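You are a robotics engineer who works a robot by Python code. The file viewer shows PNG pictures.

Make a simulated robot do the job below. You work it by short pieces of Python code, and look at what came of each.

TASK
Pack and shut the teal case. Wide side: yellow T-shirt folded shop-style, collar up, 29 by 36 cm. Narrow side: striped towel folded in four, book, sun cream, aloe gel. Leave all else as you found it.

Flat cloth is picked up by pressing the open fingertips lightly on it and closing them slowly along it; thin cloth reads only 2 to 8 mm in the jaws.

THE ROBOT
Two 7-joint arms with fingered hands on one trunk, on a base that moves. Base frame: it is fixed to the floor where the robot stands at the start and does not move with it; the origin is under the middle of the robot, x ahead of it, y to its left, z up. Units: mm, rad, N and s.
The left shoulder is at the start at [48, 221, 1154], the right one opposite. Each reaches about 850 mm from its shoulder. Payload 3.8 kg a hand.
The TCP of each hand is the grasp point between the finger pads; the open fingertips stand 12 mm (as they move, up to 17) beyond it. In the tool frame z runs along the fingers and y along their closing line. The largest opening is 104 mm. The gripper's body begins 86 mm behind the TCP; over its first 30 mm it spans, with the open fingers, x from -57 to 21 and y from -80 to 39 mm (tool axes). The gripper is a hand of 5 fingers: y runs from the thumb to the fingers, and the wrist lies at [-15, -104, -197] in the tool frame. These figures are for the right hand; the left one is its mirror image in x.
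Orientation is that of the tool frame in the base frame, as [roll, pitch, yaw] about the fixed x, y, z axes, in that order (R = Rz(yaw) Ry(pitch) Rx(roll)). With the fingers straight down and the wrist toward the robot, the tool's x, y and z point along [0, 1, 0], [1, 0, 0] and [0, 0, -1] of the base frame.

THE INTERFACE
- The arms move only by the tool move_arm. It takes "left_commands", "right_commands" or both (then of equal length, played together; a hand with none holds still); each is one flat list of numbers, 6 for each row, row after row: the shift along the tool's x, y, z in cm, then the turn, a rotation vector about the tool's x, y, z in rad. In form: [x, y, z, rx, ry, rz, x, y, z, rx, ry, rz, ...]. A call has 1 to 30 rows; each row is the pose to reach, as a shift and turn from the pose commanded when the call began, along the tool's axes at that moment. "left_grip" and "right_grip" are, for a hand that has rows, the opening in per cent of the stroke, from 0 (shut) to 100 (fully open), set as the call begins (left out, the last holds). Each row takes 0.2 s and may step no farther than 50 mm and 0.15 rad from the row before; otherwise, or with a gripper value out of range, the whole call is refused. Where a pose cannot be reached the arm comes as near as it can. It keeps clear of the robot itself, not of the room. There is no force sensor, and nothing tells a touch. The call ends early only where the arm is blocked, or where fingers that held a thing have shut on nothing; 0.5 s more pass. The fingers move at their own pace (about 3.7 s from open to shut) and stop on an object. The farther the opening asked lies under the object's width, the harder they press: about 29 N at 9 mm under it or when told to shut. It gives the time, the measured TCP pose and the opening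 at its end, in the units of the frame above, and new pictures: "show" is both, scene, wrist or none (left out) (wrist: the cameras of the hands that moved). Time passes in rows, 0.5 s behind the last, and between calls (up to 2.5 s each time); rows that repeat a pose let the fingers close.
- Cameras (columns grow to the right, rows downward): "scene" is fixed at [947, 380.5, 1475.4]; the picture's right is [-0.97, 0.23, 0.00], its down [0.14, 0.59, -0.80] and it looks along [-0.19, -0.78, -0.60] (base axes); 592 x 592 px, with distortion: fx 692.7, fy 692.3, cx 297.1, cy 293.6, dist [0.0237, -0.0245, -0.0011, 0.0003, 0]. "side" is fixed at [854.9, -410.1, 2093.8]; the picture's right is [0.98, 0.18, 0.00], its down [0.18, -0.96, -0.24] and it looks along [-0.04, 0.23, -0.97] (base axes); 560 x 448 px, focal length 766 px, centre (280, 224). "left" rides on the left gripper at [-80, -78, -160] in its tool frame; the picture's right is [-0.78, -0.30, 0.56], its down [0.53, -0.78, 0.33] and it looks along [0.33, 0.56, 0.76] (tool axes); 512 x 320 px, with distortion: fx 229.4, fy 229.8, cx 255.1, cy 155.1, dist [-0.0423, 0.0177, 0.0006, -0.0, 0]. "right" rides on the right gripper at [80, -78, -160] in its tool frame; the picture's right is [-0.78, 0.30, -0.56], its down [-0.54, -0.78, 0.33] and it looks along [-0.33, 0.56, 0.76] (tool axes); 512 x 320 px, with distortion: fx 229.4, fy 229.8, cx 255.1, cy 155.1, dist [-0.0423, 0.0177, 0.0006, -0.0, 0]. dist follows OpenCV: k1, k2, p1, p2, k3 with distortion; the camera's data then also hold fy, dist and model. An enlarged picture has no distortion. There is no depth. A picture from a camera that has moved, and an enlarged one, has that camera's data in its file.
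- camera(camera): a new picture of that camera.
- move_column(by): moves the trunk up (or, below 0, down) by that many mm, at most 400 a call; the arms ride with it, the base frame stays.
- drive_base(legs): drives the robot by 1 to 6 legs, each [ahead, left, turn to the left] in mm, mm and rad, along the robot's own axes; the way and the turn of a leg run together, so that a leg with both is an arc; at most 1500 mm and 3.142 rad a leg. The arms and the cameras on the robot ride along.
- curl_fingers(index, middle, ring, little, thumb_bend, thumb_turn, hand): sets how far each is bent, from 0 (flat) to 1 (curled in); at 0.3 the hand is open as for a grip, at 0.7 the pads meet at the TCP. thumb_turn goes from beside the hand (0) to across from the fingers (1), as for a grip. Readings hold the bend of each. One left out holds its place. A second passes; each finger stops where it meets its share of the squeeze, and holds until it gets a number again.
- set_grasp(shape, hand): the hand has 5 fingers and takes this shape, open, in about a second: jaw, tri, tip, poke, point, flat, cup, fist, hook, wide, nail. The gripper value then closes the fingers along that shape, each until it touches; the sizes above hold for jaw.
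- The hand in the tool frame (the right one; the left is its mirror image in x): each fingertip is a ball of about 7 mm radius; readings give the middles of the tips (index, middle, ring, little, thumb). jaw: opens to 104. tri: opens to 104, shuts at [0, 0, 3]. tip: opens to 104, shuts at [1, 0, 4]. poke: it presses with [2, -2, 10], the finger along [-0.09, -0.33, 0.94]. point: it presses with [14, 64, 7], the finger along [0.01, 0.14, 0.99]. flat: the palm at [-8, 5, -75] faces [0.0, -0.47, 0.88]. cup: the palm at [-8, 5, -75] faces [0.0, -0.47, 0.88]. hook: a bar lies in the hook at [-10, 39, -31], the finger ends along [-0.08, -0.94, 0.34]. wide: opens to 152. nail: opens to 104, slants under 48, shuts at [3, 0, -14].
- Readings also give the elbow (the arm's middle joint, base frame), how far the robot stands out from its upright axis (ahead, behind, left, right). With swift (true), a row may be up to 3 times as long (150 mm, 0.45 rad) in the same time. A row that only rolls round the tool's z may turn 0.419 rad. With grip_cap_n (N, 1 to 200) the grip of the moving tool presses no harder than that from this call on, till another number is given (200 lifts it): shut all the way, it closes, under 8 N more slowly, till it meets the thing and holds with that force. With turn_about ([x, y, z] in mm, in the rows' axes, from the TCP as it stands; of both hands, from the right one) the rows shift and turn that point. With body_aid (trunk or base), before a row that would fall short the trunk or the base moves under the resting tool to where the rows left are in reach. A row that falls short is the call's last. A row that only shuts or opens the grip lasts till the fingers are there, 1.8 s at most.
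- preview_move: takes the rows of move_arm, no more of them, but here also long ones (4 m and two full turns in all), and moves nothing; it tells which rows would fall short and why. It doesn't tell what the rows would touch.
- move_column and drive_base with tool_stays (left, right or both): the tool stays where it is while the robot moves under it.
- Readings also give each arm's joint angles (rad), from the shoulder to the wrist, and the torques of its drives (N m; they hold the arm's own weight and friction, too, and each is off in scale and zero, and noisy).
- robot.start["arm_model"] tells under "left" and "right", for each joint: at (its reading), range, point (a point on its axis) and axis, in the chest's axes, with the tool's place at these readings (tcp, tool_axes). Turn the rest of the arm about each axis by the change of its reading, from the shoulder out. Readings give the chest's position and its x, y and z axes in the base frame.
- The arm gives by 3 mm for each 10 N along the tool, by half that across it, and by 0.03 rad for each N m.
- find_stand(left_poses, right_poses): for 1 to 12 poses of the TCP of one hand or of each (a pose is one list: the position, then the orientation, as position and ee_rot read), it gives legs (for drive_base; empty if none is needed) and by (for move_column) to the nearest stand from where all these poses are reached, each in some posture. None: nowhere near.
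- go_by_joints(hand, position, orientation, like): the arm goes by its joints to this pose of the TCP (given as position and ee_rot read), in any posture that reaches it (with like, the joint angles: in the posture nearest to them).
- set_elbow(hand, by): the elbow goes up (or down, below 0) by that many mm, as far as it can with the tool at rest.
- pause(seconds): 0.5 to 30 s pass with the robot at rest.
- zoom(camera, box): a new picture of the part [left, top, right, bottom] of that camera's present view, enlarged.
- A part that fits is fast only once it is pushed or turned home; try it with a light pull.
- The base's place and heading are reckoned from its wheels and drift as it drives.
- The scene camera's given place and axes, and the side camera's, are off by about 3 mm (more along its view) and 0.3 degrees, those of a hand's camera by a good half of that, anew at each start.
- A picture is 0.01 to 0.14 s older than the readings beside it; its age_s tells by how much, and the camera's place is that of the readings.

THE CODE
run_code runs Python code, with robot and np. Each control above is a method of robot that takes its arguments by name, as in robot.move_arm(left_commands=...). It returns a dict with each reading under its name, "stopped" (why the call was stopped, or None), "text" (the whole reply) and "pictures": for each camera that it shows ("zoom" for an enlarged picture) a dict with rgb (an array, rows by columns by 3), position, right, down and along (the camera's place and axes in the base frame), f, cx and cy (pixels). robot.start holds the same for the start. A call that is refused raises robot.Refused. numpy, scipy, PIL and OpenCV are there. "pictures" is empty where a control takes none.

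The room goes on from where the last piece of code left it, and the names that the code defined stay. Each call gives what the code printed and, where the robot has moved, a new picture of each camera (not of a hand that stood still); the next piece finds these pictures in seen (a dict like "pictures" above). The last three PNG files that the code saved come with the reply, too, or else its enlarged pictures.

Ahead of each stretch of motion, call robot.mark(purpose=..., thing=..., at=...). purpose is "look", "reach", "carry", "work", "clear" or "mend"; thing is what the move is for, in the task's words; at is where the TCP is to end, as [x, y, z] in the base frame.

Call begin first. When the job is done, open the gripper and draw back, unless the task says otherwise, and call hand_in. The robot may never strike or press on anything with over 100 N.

Request:
begin()

```text
The code runs in /workdir/runs/start0.
clock: 0.0
left_position: [532.3, 85.7, 994.8]
left_ee_rot: [-3.138, -0.003, 1.574]
left_grip_width: 103.7
left_shape: jaw
left_bend: [0.3, 0.3, 0.3, 0.3, 0.3, 0.97]
left_fingertips: [[-6.6, 58.0, 2.9], [11.0, 59.4, 3.9], [27.7, 59.5, 0.1], [43.1, 57.3, -19.8], [-0.3, -59.0, 2.2]]
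left_joint angles: [1.26, 0.595, -0.962, 1.936, 0.735, -1.707, 1.0]
left_joint torques: [15.53, 0.63, 7.38, 2.15, -0.59, 0.3, 0.09]
left_elbow: [286.0, 365.0, 1060.1]
right_position: [440.6, -366.1, 982.9]
right_ee_rot: [-3.138, -0.002, 1.571]
right_grip_width: 103.7
right_shape: jaw
right_bend: [0.3, 0.3, 0.3, 0.3, 0.3, 0.97]
right_fingertips: [[5.9, 58.0, 2.9], [-10.5, 58.7, 4.3], [-28.3, 59.1, -0.3], [-43.7, 57.2, -19.5], [0.5, -58.9, 1.8]]
right_joint angles: [0.225, 2.313, -0.358, 2.217, 1.649, -0.417, 0.679]
right_joint torques: [5.22, 7.48, 4.42, -4.06, -0.18, 0.67, -0.07]
right_elbow: [58.0, -442.9, 1345.8]
trunk travel left (down, up): [-232.0, 225.0]
robot x, y, heading: [-1.4, -1.7, 0.001]
stands out: [610.0, 320.0, 440.0, 520.0]
chest position: [8.7, 0.0, 1159.3]
chest axes: [[0.9911, 0.0001, -0.1331], [-0.0001, 1.0, 0.0001], [0.1331, 0.0, 0.9911]]
at 0 s; pictures: scene, right, left, side
```

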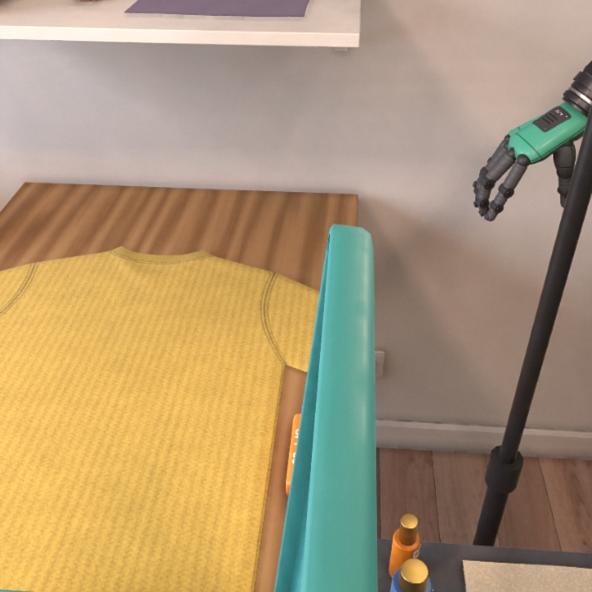

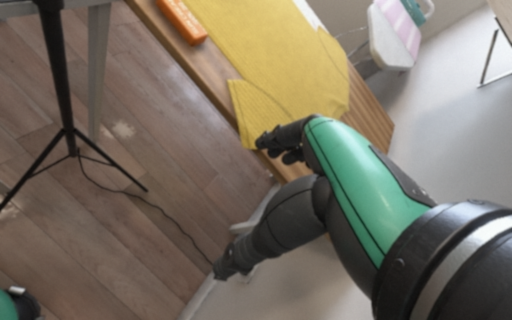

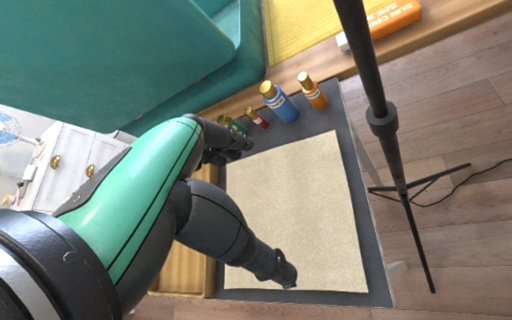

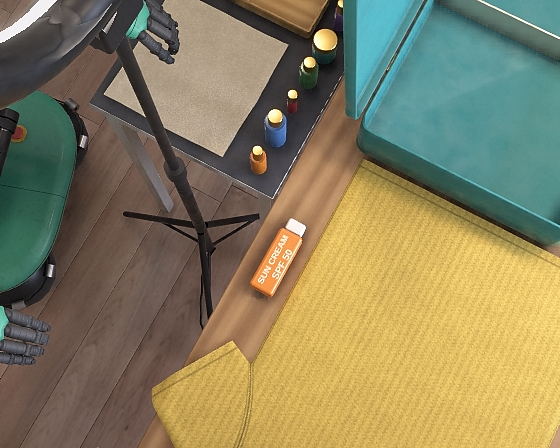

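```python
import os, json
from PIL import Image
print(os.getcwd(), os.listdir('.'))
s=robot.start
for k,v in s.items():
    if k=='pictures':
        for c,p in v.items():
            print(c,{a:(b if a!='rgb' else b.shape) for a,b in p.items()})
    elif k!='text': print(k,v)
for c in ['scene','side','left']:
    im=Image.fromarray(s['pictures'][c]['rgb']); im=im.resize((im.width*2,im.height*2),Image.LANCZOS); im.save(f'{c}0.png')
```

```text
/workdir/runs/start0 ['now.json', '.link', '.new', '.mark', '.shown', 'printed.txt', 'pics']
stopped None
clock 0.0
left_position [532.3, 85.7, 994.8]
left_ee_rot [-3.138, -0.003, 1.574]
left_grip_width 103.7
left_shape jaw
left_bend [0.3, 0.3, 0.3, 0.3, 0.3, 0.97]
left_fingertips [[-6.6, 58.0, 2.9], [11.0, 59.4, 3.9], [27.7, 59.5, 0.1], [43.1, 57.3, -19.8], [-0.3, -59.0, 2.2]]
left_joint angles [1.26, 0.595, -0.962, 1.936, 0.735, -1.707, 1.0]
left_joint torques [15.53, 0.63, 7.38, 2.15, -0.59, 0.3, 0.09]
left_elbow [286.0, 365.0, 1060.1]
right_position [440.6, -366.1, 982.9]
right_ee_rot [-3.138, -0.002, 1.571]
right_grip_width 103.7
right_shape jaw
right_bend [0.3, 0.3, 0.3, 0.3, 0.3, 0.97]
right_fingertips [[5.9, 58.0, 2.9], [-10.5, 58.7, 4.3], [-28.3, 59.1, -0.3], [-43.7, 57.2, -19.5], [0.5, -58.9, 1.8]]
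right_joint angles [0.225, 2.313, -0.358, 2.217, 1.649, -0.417, 0.679]
right_joint torques [5.22, 7.48, 4.42, -4.06, -0.18, 0.67, -0.07]
right_elbow [58.0, -442.9, 1345.8]
trunk travel left (down, up) [-232.0, 225.0]
robot x, y, heading [-1.4, -1.7, 0.001]
stands out [610.0, 320.0, 440.0, 520.0]
chest position [8.7, 0.0, 1159.3]
chest axes [[0.9911, 0.0001, -0.1331], [-0.0001, 1.0, 0.0001], [0.1331, 0.0, 0.9911]]
scene {'position': array([ 947. ,  380.5, 1475.4]), 'right': array([-0.9724,  0.2334,  0.    ]), 'down': array([ 0.1405,  0.5852, -0.7986]), 'along': array([-0.1864, -0.7766, -0.6018]), 'f': 692.7, 'cx': 297.1, 'cy': 293.6, 'fy': 692.3, 'dist': array([ 0.0237, -0.0245, -0.0011,  0.0003,  0.    ]), 'model': 'radial', 'age_s': 0.095, 'rgb': (592, 592, 3)}
right {'position': array([ 363.5, -287.1, 1143. ]), 'right': array([ 0.296 , -0.7776,  0.5549]), 'down': array([-0.7776, -0.5334, -0.3326]), 'along': array([ 0.5547, -0.333 , -0.7625]), 'f': 229.4, 'cx': 255.1, 'cy': 155.1, 'fy': 229.8, 'dist': array([-0.0423,  0.0177,  0.0006, -0.    ,  0.    ]), 'model': 'radial', 'age_s': 0.087, 'rgb': (320, 512, 3)}
left {'position': array([ 456.3,    5.7, 1155.5]), 'right': array([-0.2957, -0.7741, -0.5599]), 'down': array([-0.779 ,  0.5345, -0.3277]), 'along': array([ 0.5529,  0.3393, -0.7611]), 'f': 229.4, 'cx': 255.1, 'cy': 155.1, 'fy': 229.8, 'dist': array([-0.0423,  0.0177,  0.0006, -0.    ,  0.    ]), 'model': 'radial', 'age_s': 0.073, 'rgb': (320, 512, 3)}
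side {'position': array([ 854.9, -410.1, 2093.8]), 'right': array([0.9835, 0.181 , 0.    ]), 'down': array([ 0.1759, -0.9556, -0.2362]), 'along': array([-0.0428,  0.2323, -0.9717]), 'f': 765.9, 'cx': 280.0, 'cy': 224.0, 'age_s': 0.091, 'rgb': (448, 560, 3)}
arm_model {'left': {'at': [1.26048, 0.59568, -0.96133, 1.93644, 0.73478, -1.70676, 1.0006], 'range': [[-1.15192, 2.96706], [-0.40143, 2.56563], [-2.56563, 2.56563], [0.03491, 2.51327], [-2.86234, 2.86234], [-2.00713, 2.00713], [-3.00197, 3.00197]], 'point': [[39.7, 152.2, 0.2], [39.7, 221.2, 0.2], [108.8, 270.3, -21.9], [288.0, 364.9, -61.6], [346.8, 285.7, -15.1], [411.5, 99.6, 89.3], [450.0, 99.8, 50.1]], 'axis': [[0.0, -1.0, 0.0001], [0.3051, 0.0001, 0.9523], [-0.7883, -0.561, 0.2526], [0.0557, -0.4739, -0.8788], [-0.2904, 0.8345, -0.4684], [-0.5992, -0.5402, -0.5909], [-0.6998, -0.0051, 0.7143]], 'slides': [False, False, False, False, False, False, False], 'tcp': [540.6, 85.7, -92.8], 'tool_axes': [[-0.0039, 1.0, 0.0033], [0.9916, 0.0035, 0.1291], [0.1291, 0.0038, -0.9916]]}, 'right': {'at': [0.22515, 2.31239, -0.35814, 2.21727, 1.64881, -0.41748, 0.67946], 'range': [[-1.15192, 2.96706], [-0.40143, 2.56563], [-2.56563, 2.56563], [0.03491, 2.51327], [-2.86234, 2.86234], [-2.00713, 2.00713], [-3.00197, 3.00197]], 'point': [[39.7, -152.0, 0.2], [39.7, -221.0, 0.2], [26.5, -285.6, 57.9], [24.3, -443.4, 191.2], [128.9, -438.2, 160.8], [322.0, -381.3, 64.8], [360.6, -381.2, 25.6]], 'axis': [[0.0, -1.0, 0.0001], [-0.9747, 0.0, -0.2235], [-0.151, -0.7374, 0.6584], [0.1873, 0.6326, 0.7515], [0.8657, 0.2552, -0.4306], [0.4482, -0.7783, 0.4397], [0.7009, 0.0007, -0.7132]], 'slides': [False, False, False, False, False, False, False], 'tcp': [451.3, -366.1, -117.1], 'tool_axes': [[-0.0001, 1.0, 0.0009], [0.9914, -0.0001, 0.1306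], [0.1306, 0.0009, -0.9914]]}}
at 0 s; pictures: scene0.png, side0.png, left0.png
```

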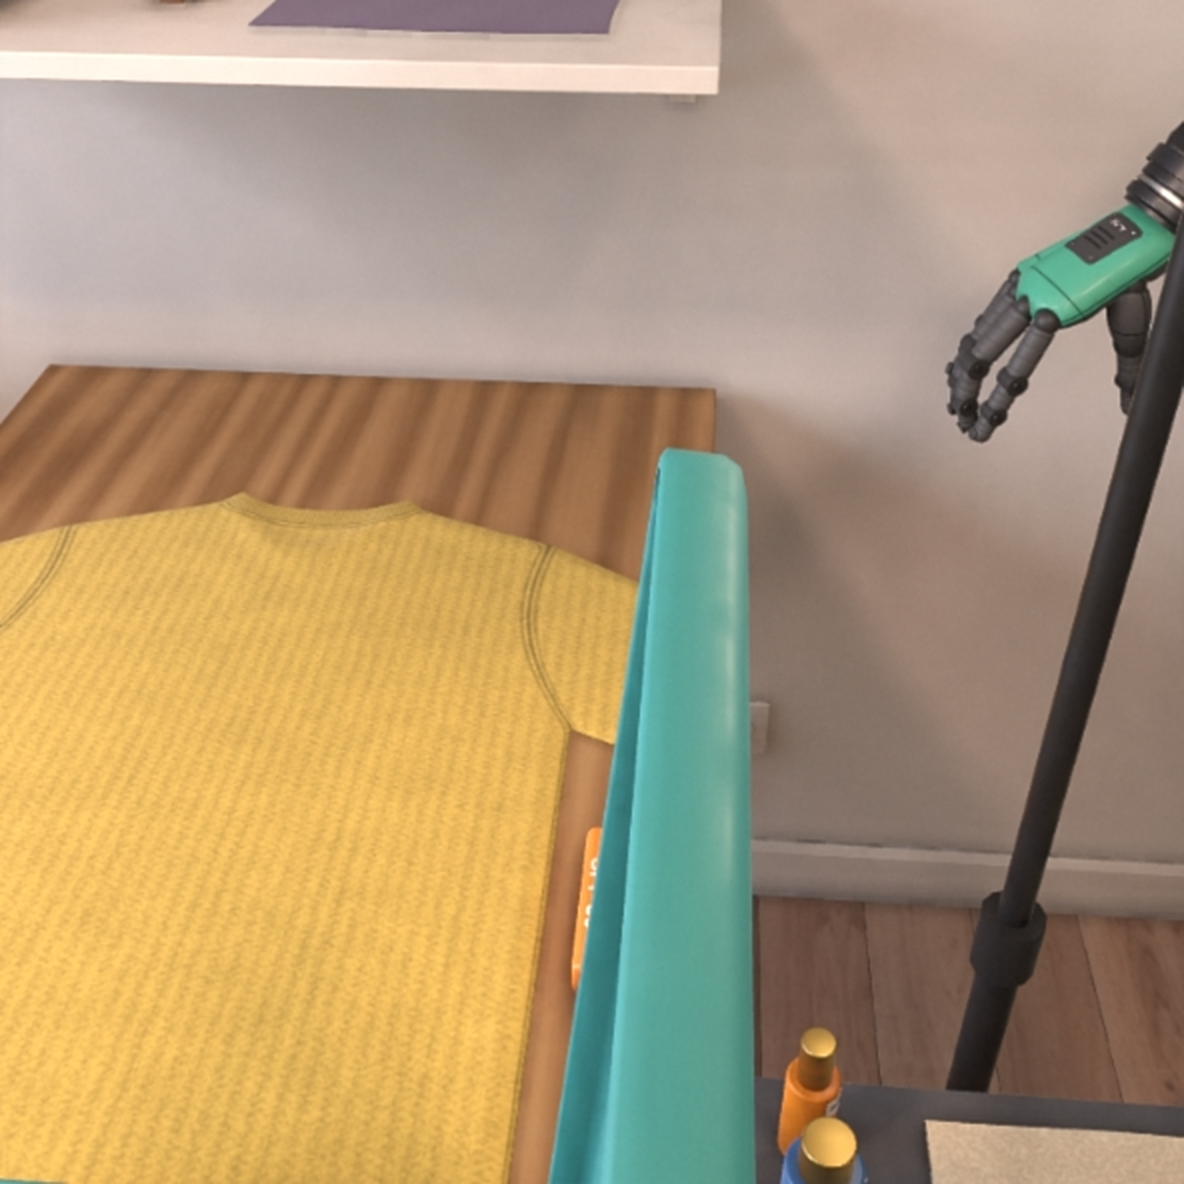

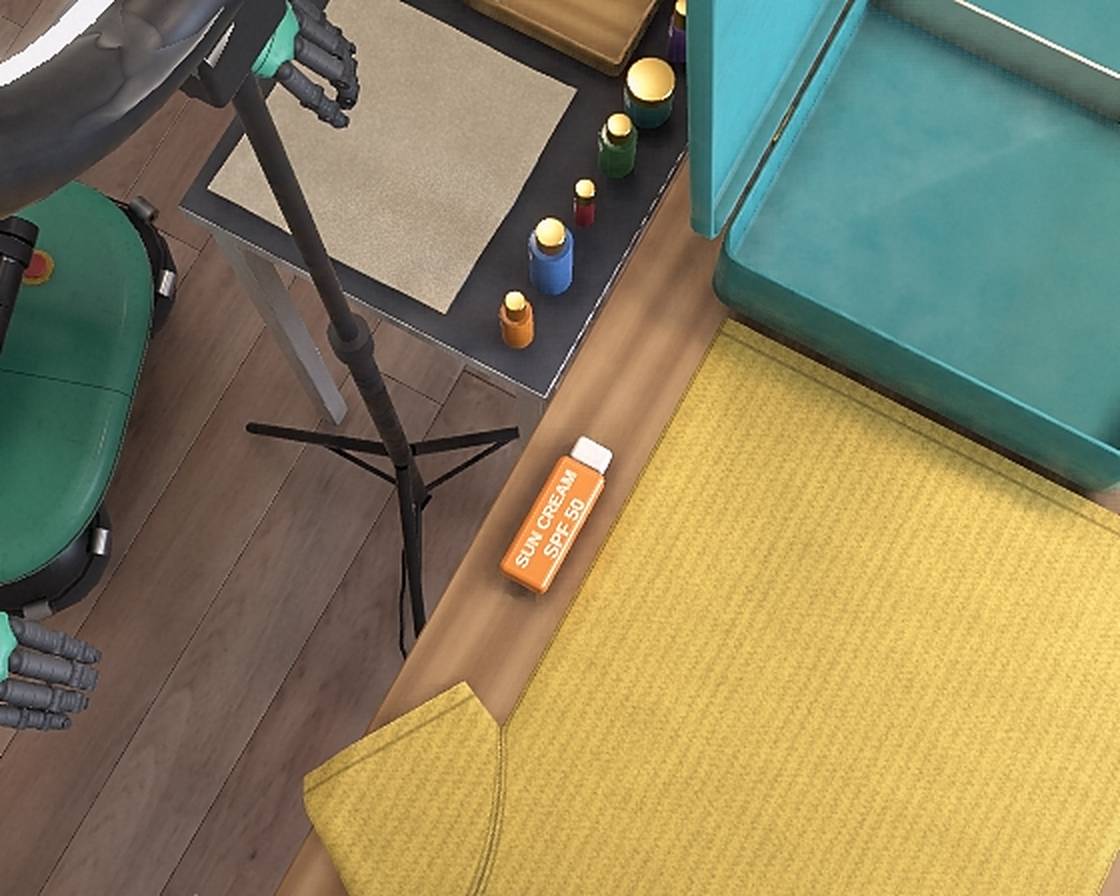

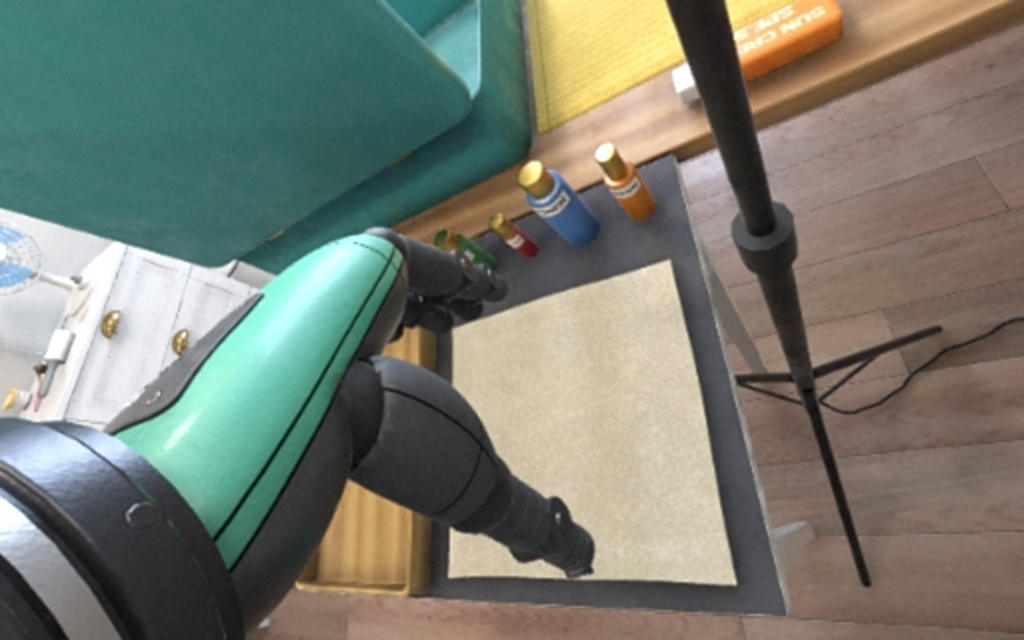

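```python
import cv2
def Kof(p):
    return np.array([[p['f'],0,p['cx']],[0,p.get('fy',p['f']),p['cy']],[0,0,1.0]])
def Rof(p): return np.array([p['right'],p['down'],p['along']],float)
def distof(p):
    d=p.get('dist',None)
    return np.zeros(5) if d is None else np.array(d,float)
def ray(p,u,v):
    x=cv2.undistortPoints(np.array([[[u,v]]],float),Kof(p),distof(p))[0,0]
    d=Rof(p).T@np.array([x[0],x[1],1.0]); return np.array(p['position'],float),d/np.linalg.norm(d)
def onz(p,u,v,z):
    o,d=ray(p,u,v); return o+d*(z-o[2])/d[2]
def proj(p,P):
    P=np.atleast_2d(np.array(P,float))
    c=(P-np.array(p['position']))@Rof(p).T
    x=c[:,0]/c[:,2]; y=c[:,1]/c[:,2]
    k1,k2,p1,p2,k3=distof(p); r2=x*x+y*y
    r2c=np.minimum(r2,3.0)
    g=1+k1*r2c+k2*r2c**2+k3*r2c**3
    xd=x*g+2*p1*x*y+p2*(r2+2*x*x); yd=y*g+p1*(r2+2*y*y)+2*p2*x*y
    K=Kof(p)
    uv=np.stack([K[0,0]*xd+K[0,2],K[1,1]*yd+K[1,2]],1)
    uv[c[:,2]<=1]=-1e4
    return uv
def tri(*obs):
    A=np.zeros((3,3));b=np.zeros(3);rs=[]
    for p,u,v in obs:
        o,d=ray(p,u,v);M=np.eye(3)-np.outer(d,d);A+=M;b+=M@o;rs.append((o,M))
    X=np.linalg.solve(A,b)
    return X.round(1),[round(float(np.linalg.norm(M@(X-o))),1) for o,M in rs]
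P0=robot.start['pictures']
sc,sd,lf,rt=P0['scene'],P0['side'],P0['left'],P0['right']
print('armpit',tri((sc,285.5,365),(sd,251,363)))
print('orange cap',tri((sc,409,521.5),(sd,257.5,151),(lf,302.5,76)))
print('blue cap',tri((sc,414,571),(sd,275.5,116),(lf,265,86)))
print('hem corner',tri((sd,364,159.5),(lf,269.5,66.5)))
print('vanity corner',tri((sd,272,199),(lf,336,78)))
print('lamp knob',tri((sc,504,468),(sd,176,169),(lf,382,118)))
im=Image.fromarray(rt['rgb']); im.resize((1536,960),Image.LANCZOS).save('r0.png')
```

```text
armpit (array([ 791.8, -343. ,  788.2]), [1.2, 1.2])
orange cap (array([7.402e+02, 6.000e-01, 8.717e+02]), [1.7, 1.4, 2.6])
blue cap (array([759.8,  60.7, 887.7]), [1.2, 0.8, 1.6])
hem corner (array([924.6,  50.6, 780.2]), [1.6, 1.6])
vanity corner (array([775.3, -49.3, 773. ]), [2.5, 2.5])
lamp knob (array([608.3, -50.2, 855.4]), [1.9, 2.0, 2.4])
at 0 s; pictures: r0.png
```

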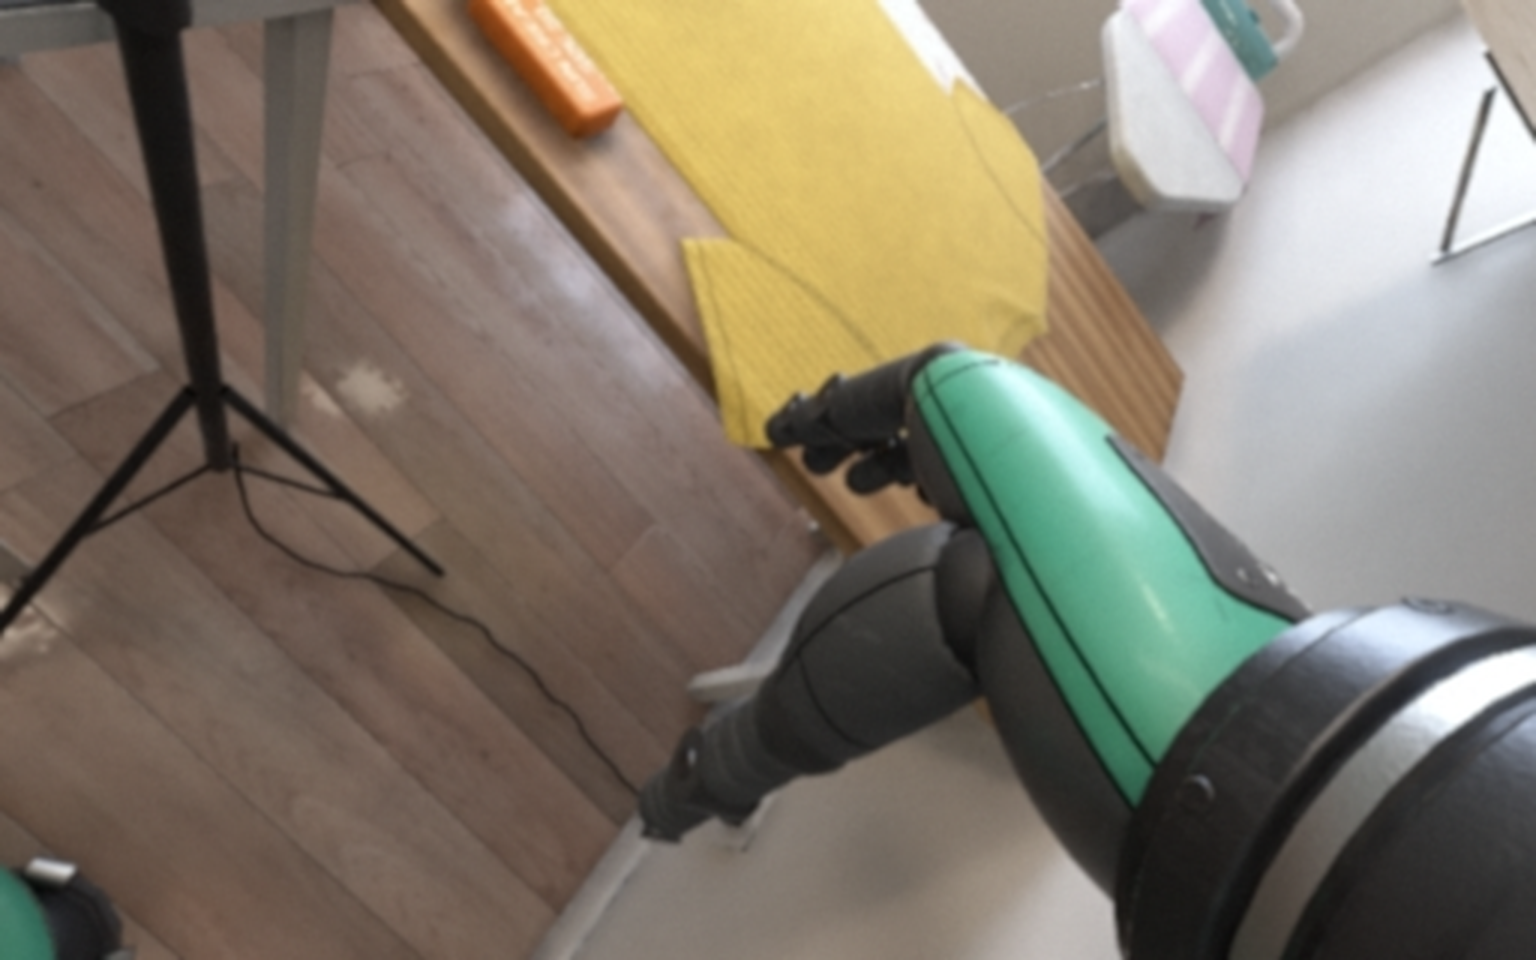

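```python
from PIL import ImageDraw
def ortho(p,z,xr,yr,s=1.0,grid=100,O=None,ang=0.0):
    # image: right=+X, up=+Y (in frame O,ang)
    W=int((xr[1]-xr[0])*s);H=int((yr[1]-yr[0])*s)
    X,Y=np.meshgrid(xr[0]+(np.arange(W)+.5)/s,yr[1]-(np.arange(H)+.5)/s)
    c,sn=np.cos(ang),np.sin(ang); O=np.zeros(2) if O is None else O
    P=np.stack([O[0]+c*X.ravel()-sn*Y.ravel(),O[1]+sn*X.ravel()+c*Y.ravel(),np.full(X.size,z,float)],1)
    uv=proj(p,P).astype(np.float32)
    im=cv2.remap(np.ascontiguousarray(p['rgb']),uv[:,0].reshape(H,W),uv[:,1].reshape(H,W),cv2.INTER_CUBIC)
    im=Image.fromarray(im)
    if grid:
        d=ImageDraw.Draw(im,'RGBA')
        for x in range(int(np.ceil(xr[0]/grid))*grid,int(xr[1]),grid):
            d.line([((x-xr[0])*s,0),((x-xr[0])*s,H)],fill=(255,255,255,70));d.text(((x-xr[0])*s+2,2),str(x),fill=(255,0,0,255))
        for y in range(int(np.ceil(yr[0]/grid))*grid,int(yr[1]),grid):
            d.line([(0,(yr[1]-y)*s),(W,(yr[1]-y)*s)],fill=(255,255,255,70));d.text((2,(yr[1]-y)*s+2),str(y),fill=(255,0,0,255))
    return im
ims=[ortho(p,782,(0,2200),(-1400,1200),0.33,200) for p in (sd,sc,lf,rt)]
W,H=ims[0].size
o=Image.new('RGB',(2*W,2*H))
for i,m in enumerate(ims): o.paste(m,((i%2)*W,(i//2)*H))
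o.save('maps.png')
```

```text
at 0 s; pictures: maps.png
```

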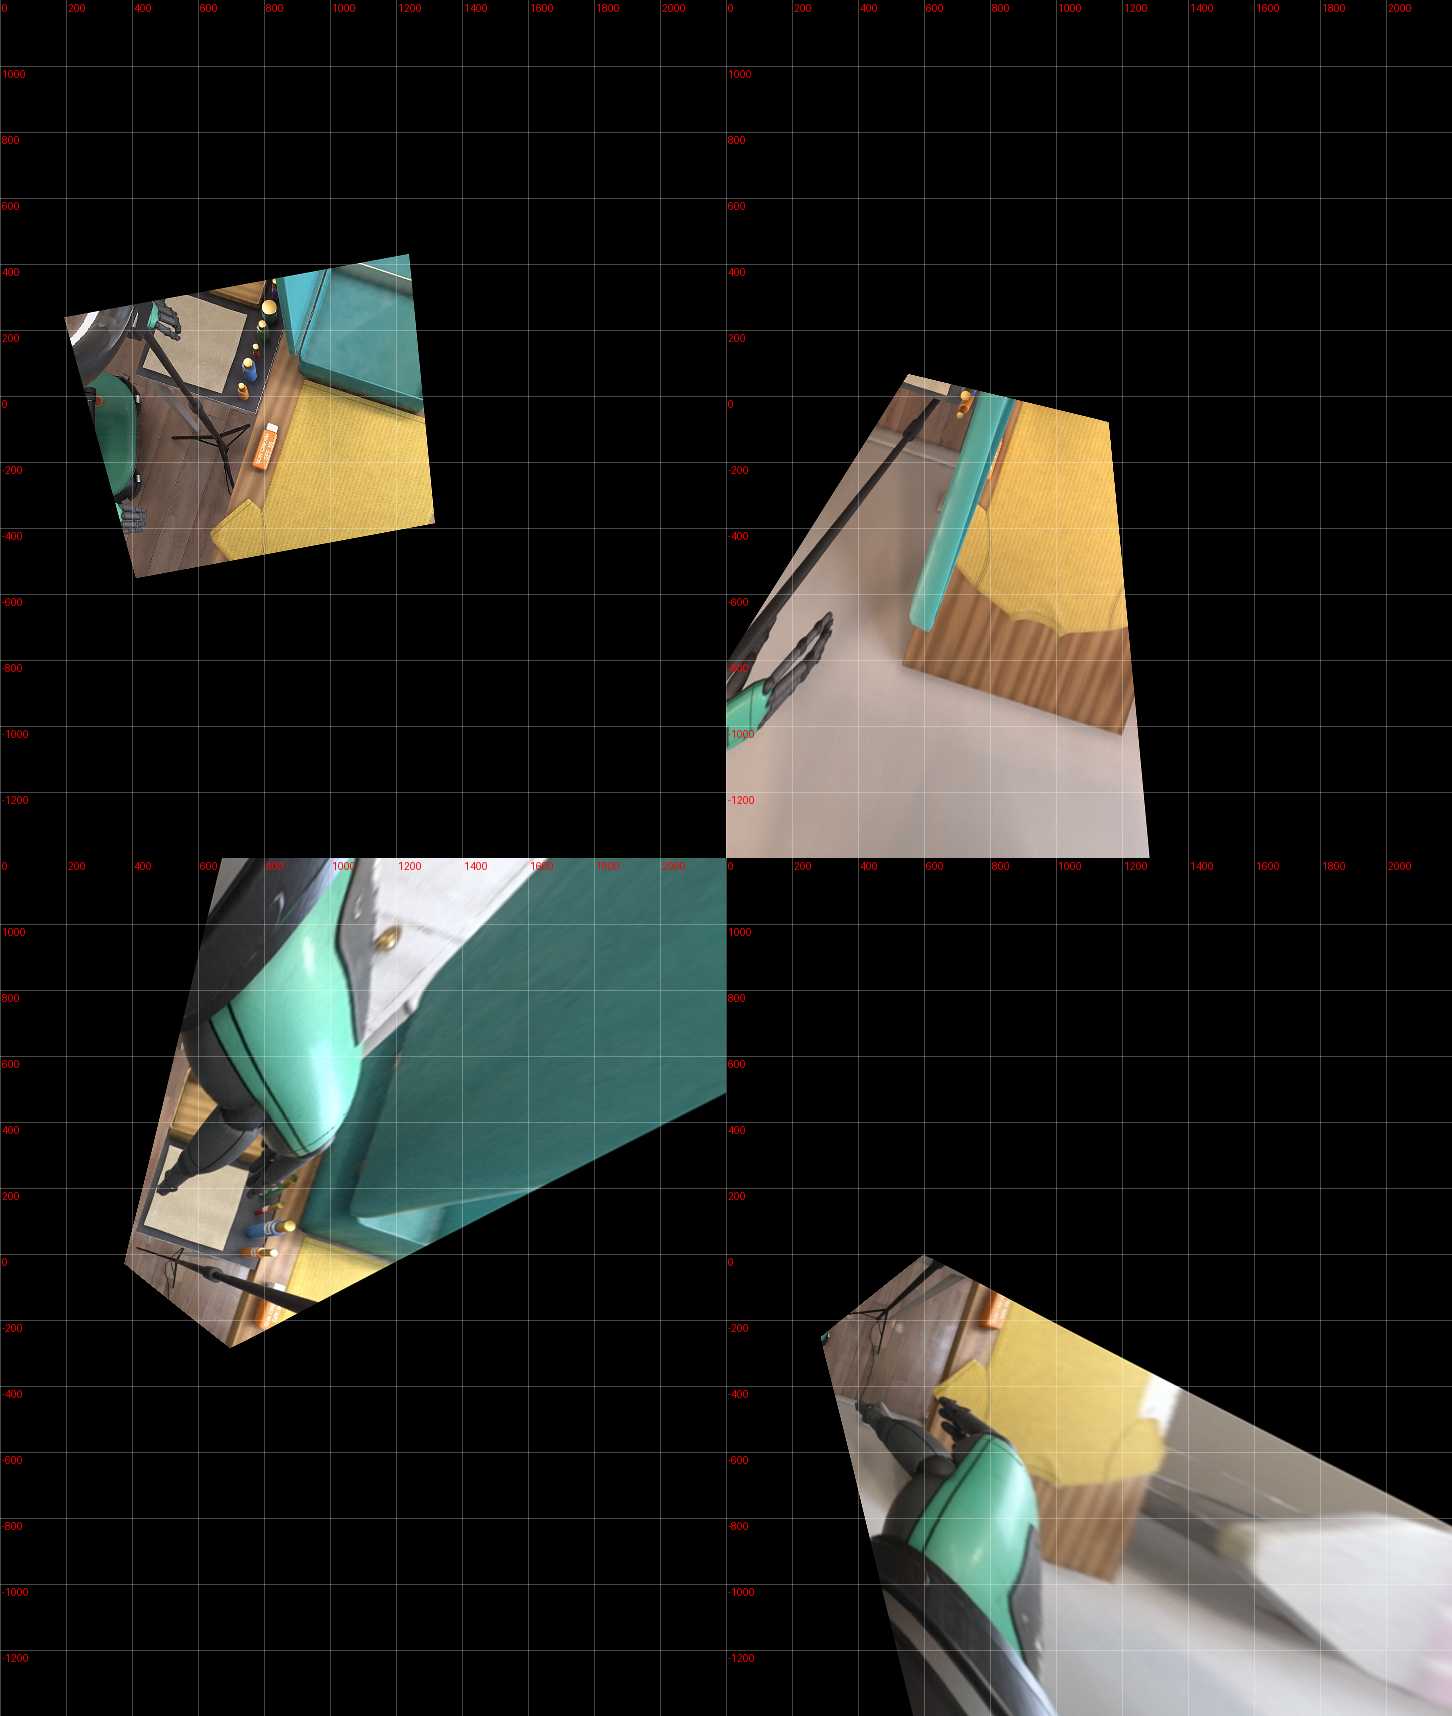

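```python
def Z(cam,box,name=None):
    r=robot.zoom(camera=cam,box=box); p=r['pictures']['zoom']
    if name: Image.fromarray(p['rgb']).save(name)
    return p
z1=Z('right',[260,0,420,100],'z1.png'); print(z1['rgb'].shape,z1['f'])
z2=Z('right',[352,0,512,130],'z2.png')
z3=Z('left',[0,80,160,230],'z3.png')
```

```text
(320, 512, 3) 706.9
at 0 s; pictures: z1.png, z2.png, z3.png
```

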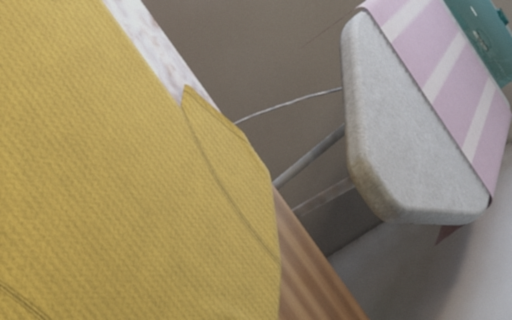

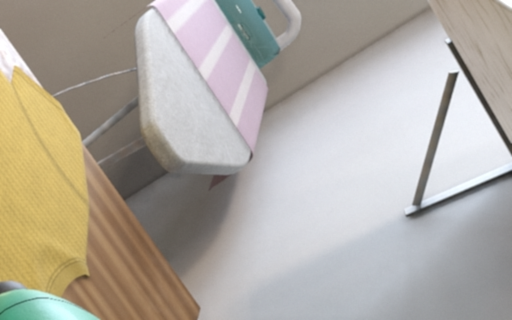

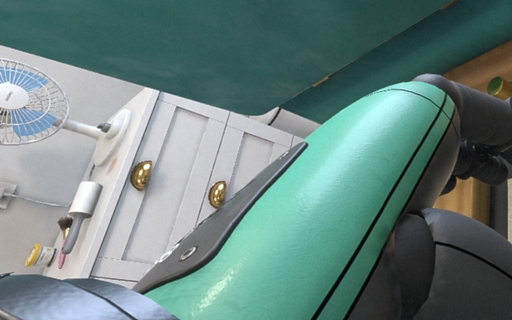

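```python
z1=Z('right',[280,0,365,53],'z1.png'); print(z1['rgb'].shape,z1['f'])
z2=Z('side',[420,0,560,112],'z2.png'); print(z2['rgb'].shape,z2['f'])
z3=Z('side',[420,336,560,448],'z3.png')
for n in ['z1','z2','z3']:
    im=Image.open(n+'.png'); im.resize((im.width*2,im.height*2),Image.LANCZOS).save(n+'.png')
```

```text
(320, 512, 3) 1319.8
(448, 560, 3) 3063.6
at 0 s; pictures: z1.png, z2.png, z3.png
```

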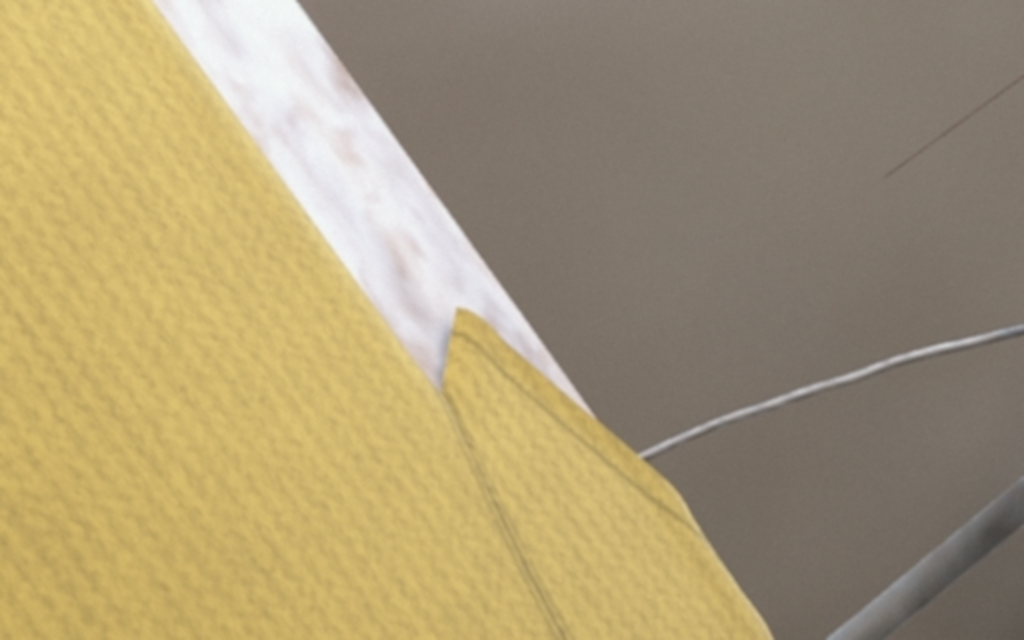

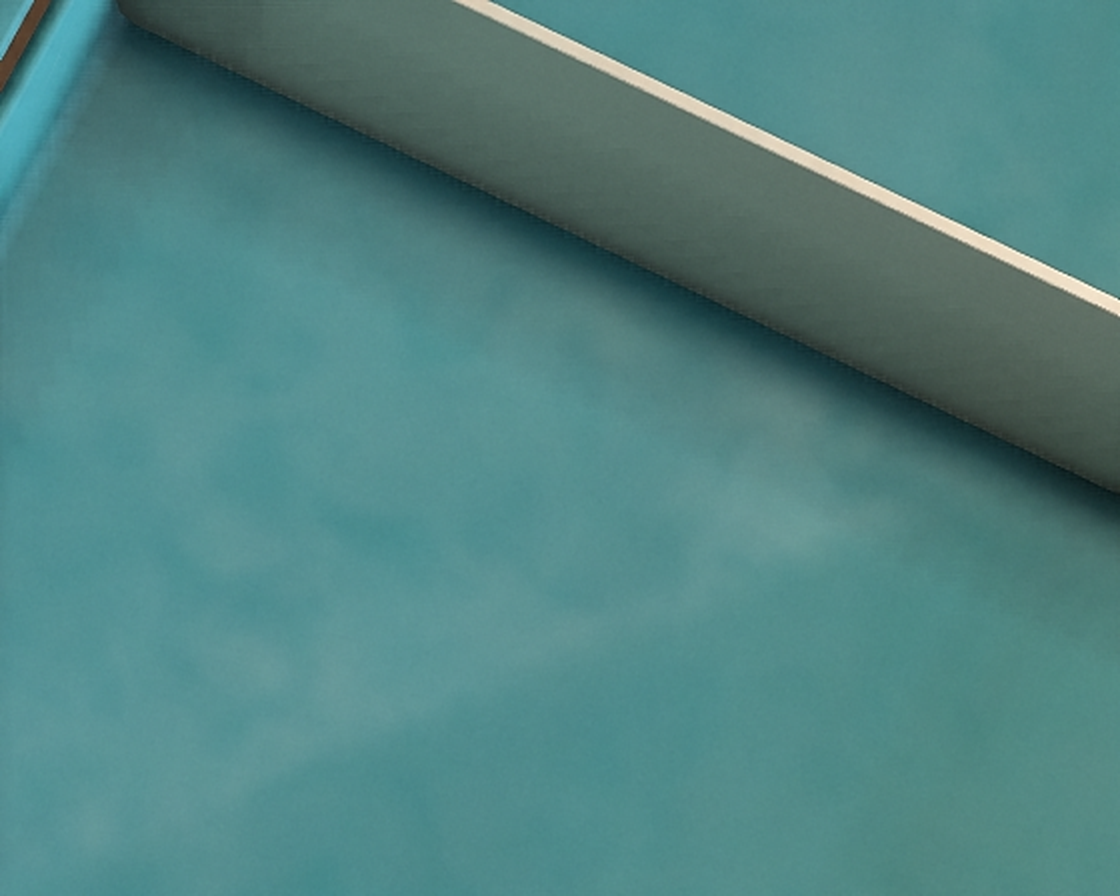

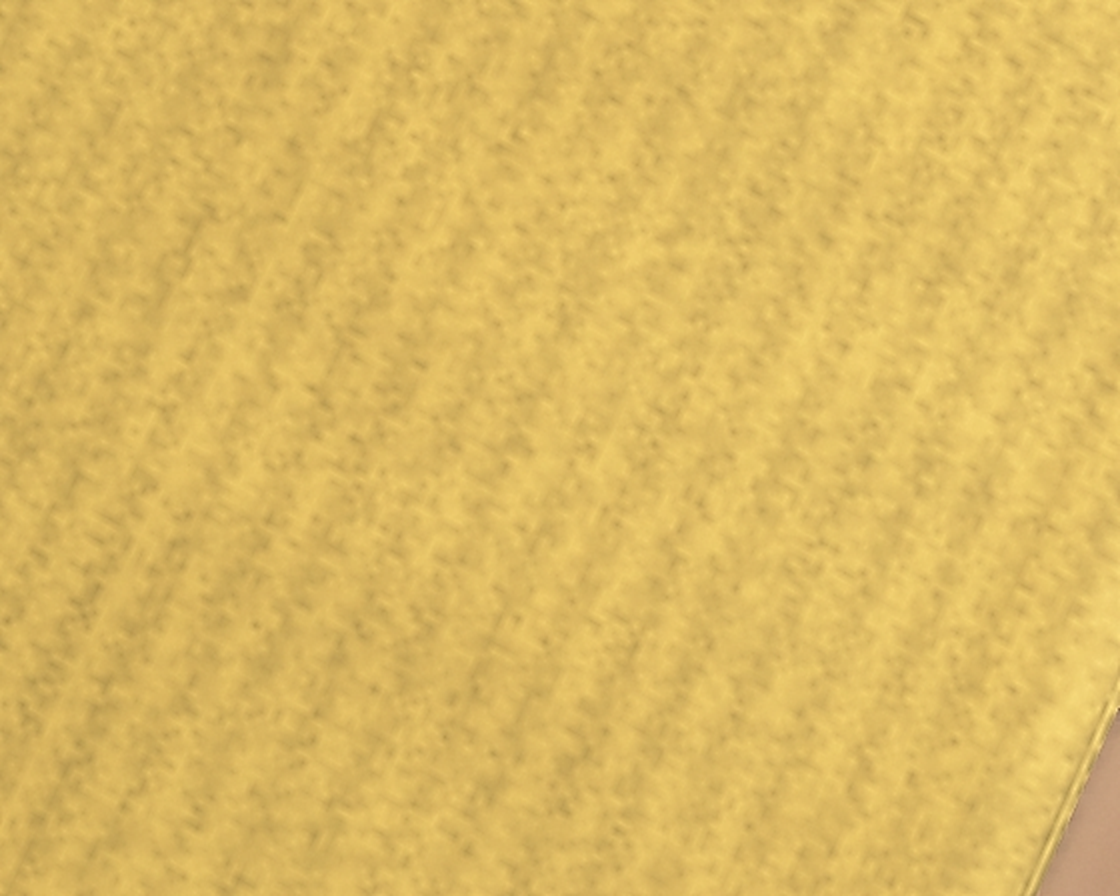

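```python
from scipy.spatial.transform import Rotation as Rot, Slerp
import time
ST=dict(robot.start)
def rpy2R(r): return Rot.from_euler('xyz',r).as_matrix()
def R2rpy(R): return Rot.from_matrix(R).as_euler('xyz')
def Rz(a): return Rot.from_euler('z',a).as_matrix()
def rv(v): return Rot.from_rotvec(v).as_matrix()
def unit(v): v=np.array(v,float); return v/np.linalg.norm(v)
CMD={}
def meas(h): return np.array(ST[h+'_position'],float),rpy2R(ST[h+'_ee_rot'])
def sync(*hs):
    for h in (hs or ('left','right')): CMD[h]=meas(h)
sync()
def upd(r):
    for k,v in r.items():
        if k not in('pictures','text'): ST[k]=v
    return r
def rows_of(h,poses):
    p0,R0=CMD[h]; out=[]
    for p,R in poses:
        out+=list(R0.T@(np.array(p)-p0)/10)+list(Rot.from_matrix(R0.T@R).as_rotvec())
    return [float(x) for x in out]
AM=robot.start['arm_model']
def fk(h,q):
    m=AM[h]; T=np.eye(4); pts=[]; axs=[]
    for i in range(7):
        a=unit(m['axis'][i]); p=np.array(m['point'][i],float)
        pts.append(T[:3,:3]@p+T[:3,3]); axs.append(T[:3,:3]@a)
        Ri=rv(a*(q[i]-m['at'][i])); Ti=np.eye(4); Ti[:3,:3]=Ri; Ti[:3,3]=p-Ri@p
        T=T@Ti
    return T[:3,:3]@np.array(m['tcp'])+T[:3,3], T[:3,:3]@np.array(m['tool_axes']).T, np.array(pts), np.array(axs)
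def chest(): return np.array(ST['chest position'],float),np.array(ST['chest axes'],float).T
for h in ('left','right'):
    p,R,pts,axs=fk(h,ST[h+'_joint angles']); c,C=chest()
    print(h,(c+C@p).round(1),R2rpy(C@R).round(3)); print((c+pts@C.T).round(0))
    p0,R0,pts0,ax0=fk(h,np.zeros(7)); print('zero',p0.round(0),'\n',pts0.round(0),'\n',ax0.round(2),'\n',R0.round(2))
r=robot.camera(camera='left'); print(r.keys())
def lookR(az,pitch,roll=0):
    # tool frame: fingers down (wrist toward -az), then tilted forward by pitch, rolled about hand's long axis
    R0=np.array([[0,1,0],[1,0,0],[0,0,-1.]]).T
    return Rz(az)@rv([0,-pitch,0])@R0@rv(unit([0,.47,.88])*roll)
def prev(L=None,R=None):
    kw={}
    if L is not None: kw['left_commands']=rows_of('left',L)
    if R is not None: kw['right_commands']=rows_of('right',R)
    r=robot.preview_move(**kw); print(r['text']); return r
r=prev(L=[((330,450,1080),lookR(np.radians(75),np.radians(35)))],R=[((380,-230,1060),lookR(np.radians(10),np.radians(25)))])
print({k:v for k,v in r.items() if k!='text'})
```

```text
left [531.9  85.5 994.8] [-3.136 -0.005  1.573]
[[  48.  152. 1154.]
 [  48.  221. 1154.]
 [ 114.  270. 1123.]
 [ 286.  365. 1060.]
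 [ 350.  286. 1098.]
 [ 428.   99. 1193.]
 [ 461.  100. 1149.]]
zero [   5.  206. -840.] 
 [[  40.  152.    0.]
 [  40.  221.    0.]
 [  40.  221.  -87.]
 [  69.  221. -292.]
 [  40.  221. -397.]
 [  40.  221. -620.]
 [  40.  221. -675.]] 
 [[ 0. -1.  0.]
 [ 1.  0.  0.]
 [-0.  0.  1.]
 [-0. -1.  0.]
 [-0.  0.  1.]
 [ 0. -1.  0.]
 [-0.  0.  1.]] 
 [[-0.   0.8 -0.6]
 [ 1.   0.  -0. ]
 [-0.  -0.6 -0.8]]
right [ 440.6 -366.2  983.3] [-3.14  -0.     1.571]
[[  48. -152. 1154.]
 [  48. -221. 1154.]
 [  43. -286. 1213.]
 [  58. -443. 1346.]
 [ 158. -438. 1302.]
 [ 337. -381. 1181.]
 [ 370. -381. 1137.]]
zero [   5. -206. -840.] 
 [[  40. -152.    0.]
 [  40. -221.    0.]
 [  40. -221.  -87.]
 [  69. -221. -292.]
 [  40. -221. -397.]
 [  40. -221. -620.]
 [  40. -221. -675.]] 
 [[ 0. -1.  0.]
 [-1.  0. -0.]
 [ 0. -0. -1.]
 [-0. -1. -0.]
 [ 0.  0. -1.]
 [-0. -1. -0.]
 [ 0.  0. -1.]] 
 [[-0.   0.8 -0.6]
 [ 1.  -0.   0. ]
 [ 0.  -0.6 -0.8]]
dict_keys(['stopped', 'text', 'taken', 'pictures'])
left hand would fall short: row 1 (row 1: joint 4, 6 at its end (1 is at the shoulder); short by 170.0 mm and 0.559 rad; the last pose is in reach with the trunk moved by 100.0 mm; with body_aid the robot looks for a place from which the rows are in reach)
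right hand would fall short: row 1 (row 1: joint 4 at its end (1 is at the shoulder); short by 88.0 mm and 0.262 rad; the last pose is in reach with the trunk moved by -200.0 mm; with body_aid the robot looks for a place from which the rows are in reach)
left fingertips at the last pose, as now bent (base frame): [[348.0, 496.0, 1112.0], [332.0, 502.0, 1112.0], [316.0, 505.0, 1116.0], [298.0, 496.0, 1129.0], [318.0, 404.0, 1046.0]]
right fingertips at the last pose, as now bent (base frame): [[432.0, -215.0, 1082.0], [436.0, -231.0, 1081.0], [437.0, -248.0, 1085.0], [430.0, -265.0, 1101.0], [328.0, -239.0, 1033.0]]
{'stopped': None, 'left hand would fall short': 'row 1 (row 1: joint 4, 6 at its end (1 is at the shoulder); short by 170.0 mm and 0.559 rad; the last pose is in reach with the trunk moved by 100.0 mm; with body_aid the robot looks for a place from which the rows are in reach)', 'right hand would fall short': 'row 1 (row 1: joint 4 at its end (1 is at the shoulder); short by 88.0 mm and 0.262 rad; the last pose is in reach with the trunk moved by -200.0 mm; with body_aid the robot looks for a place from which the rows are in reach)', 'left fingertips at the last pose, as now bent (base frame)': [[348.0, 496.0, 1112.0], [332.0, 502.0, 1112.0], [316.0, 505.0, 1116.0], [298.0, 496.0, 1129.0], [318.0, 404.0, 1046.0]], 'right fingertips at the last pose, as now bent (base frame)': [[432.0, -215.0, 1082.0], [436.0, -231.0, 1081.0], [437.0, -248.0, 1085.0], [430.0, -265.0, 1101.0], [328.0, -239.0, 1033.0]], 'pictures': {}}
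at 0 s; pictures: scene, side
```

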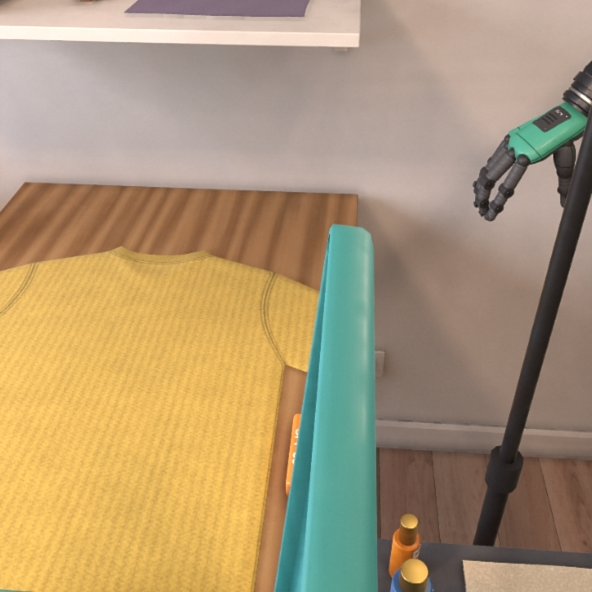

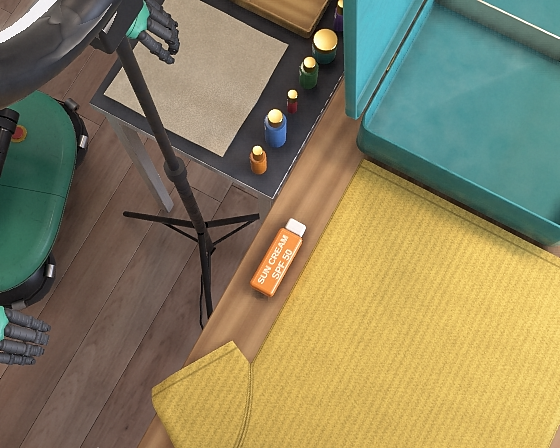

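```python
from scipy.optimize import least_squares
LIM={h:np.array(AM[h]['range']) for h in AM}
def ik(h,p,R,q0,c=None,C=None,w=0.02,iters=60):
    if c is None: c,C=chest()
    pt=C.T@(np.array(p,float)-c); Rt=C.T@R
    q=np.array(q0,float); lo,hi=LIM[h][:,0]+0.03,LIM[h][:,1]-0.03
    for it in range(iters):
        pp,RR,pts,ax=fk(h,q)
        e=np.r_[(pt-pp)/300,Rot.from_matrix(Rt@RR.T).as_rotvec()]
        if np.linalg.norm(e)<1e-3: break
        J=np.vstack([np.cross(ax,pp-pts).T/300,ax.T])
        free=np.ones(7,bool)
        for k in range(3):
            Jf=J*free; dq=Jf.T@np.linalg.solve(Jf@Jf.T+w*w*np.eye(6),e)
            bad=((q<=lo+1e-6)&(dq<0))|((q>=hi-1e-6)&(dq>0))
            if not (bad&free).any(): break
            free&=~bad
        n=np.abs(dq).max()
        if n>0.3: dq*=0.3/n
        q=np.clip(q+dq,lo,hi)
    pp,RR,pts,ax=fk(h,q)
    return q,np.linalg.norm(pt-pp),np.linalg.norm(Rot.from_matrix(Rt@RR.T).as_rotvec()),c+pts@C.T
def interp(a,b,n,ease=True):
    (p0,R0),(p1,R1)=a,b; w=Rot.from_matrix(np.array(R1)@np.array(R0).T).as_rotvec(); out=[]
    for i in range(1,n+1):
        t=i/n
        if ease: t=0.5*t+0.5*(3*t*t-2*t**3)
        out.append((np.array(p0)+(np.array(p1,float)-p0)*t,rv(w*t)@R0))
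    return out
def simpath(h,poses,q0=None,c=None,C=None,verbose=True):
    q=np.array(ST[h+'_joint angles']) if q0 is None else q0; worst=(0,0)
    for p,R in poses:
        q,e,a,pts=ik(h,p,R,q,c,C); worst=(max(worst[0],e),max(worst[1],a))
    if verbose: print(h,'q',q.round(2),'err',np.round(worst,2),'elbow',pts[3].round(),'wrist',pts[5].round())
    return q,worst,pts
for tgt in [((380,400,930),75,25),((400,400,980),70,30),((420,380,1020),60,35),((350,430,950),85,25)]:
    P=(tgt[0],lookR(np.radians(tgt[1]),np.radians(tgt[2]))); print(tgt)
    simpath('left',interp(CMD['left'],P,15)); r=robot.preview_move(left_commands=rows_of('left',[P])); print(r['text'].split('\n')[0])
for tgt in [((440,-200,930),20,20),((420,-150,950),35,20),((400,-260,900),10,10)]:
    P=(tgt[0],lookR(np.radians(tgt[1]),np.radians(tgt[2]))); print(tgt)
    simpath('right',interp(CMD['right'],P,15)); r=robot.preview_move(right_commands=rows_of('right',[P])); print(r['text'].split('\n')[0])
ims=[ortho(sd,0,(-100,900),(-700,700),0.6),ortho(sd,150,(-100,900),(-700,700),0.6),ortho(lf,0,(-100,900),(-700,700),0.6)]
W,H=ims[0].size;o=Image.new('RGB',(3*W,H))
for i,m in enumerate(ims): o.paste(m,(i*W,0))
o.save('floor.png')
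```

```text
((380, 400, 930), 75, 25)
left q [ 2.31  1.19 -2.54  2.37  0.74 -1.98  2.42] err [4.61 0.01] elbow [ 164.  486. 1204.] wrist [ 323.  234. 1065.]
every row is in reach
((400, 400, 980), 70, 30)
left q [ 2.44  1.2  -2.54  2.38  0.69 -1.98  2.24] err [11.6   0.03] elbow [ 155.  487. 1217.] wrist [ 331.  234. 1101.]
every row is in reach
((420, 380, 1020), 60, 35)
left q [ 2.52  1.2  -2.54  2.46  0.57 -1.98  2.11] err [4.79 0.02] elbow [ 149.  487. 1227.] wrist [ 311.  219. 1124.]
every row is in reach
((350, 430, 950), 85, 25)
left q [ 2.36  1.29 -2.54  2.29  0.81 -1.98  2.38] err [35.82  0.07] elbow [ 141.  497. 1195.] wrist [ 346.  268. 1078.]
every row is in reach
((440, -200, 930), 20, 20)
right q [ 0.06  1.56 -0.22  2.48  0.49 -0.67  1.06] err [0.87 0.  ] elbow [  76. -513. 1143.] wrist [ 291. -271. 1079.]
every row is in reach
((420, -150, 950), 35, 20)
right q [-0.23  2.03  0.07  2.48  0.24 -0.33  1.56] err [3.79 0.01] elbow [ 123. -481. 1267.] wrist [ 298. -259. 1099.]
every row is in reach
((400, -260, 900), 10, 10)
right q [-0.13  2.32 -0.27  2.48  0.03 -0.47  2.15] err [10.19  0.02] elbow [ 127. -441. 1332.] wrist [ 280. -304. 1074.]
right hand would fall short: row 1 (row 1: joint 4 at its end (1 is at the shoulder); short by 12.0 mm and 0.017 rad; the last pose is in reach with the trunk moved by 50.0 mm; with body_aid the robot looks for a place from which the rows are in reach)
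at 0 s; pictures: scene, side, floor.png
```

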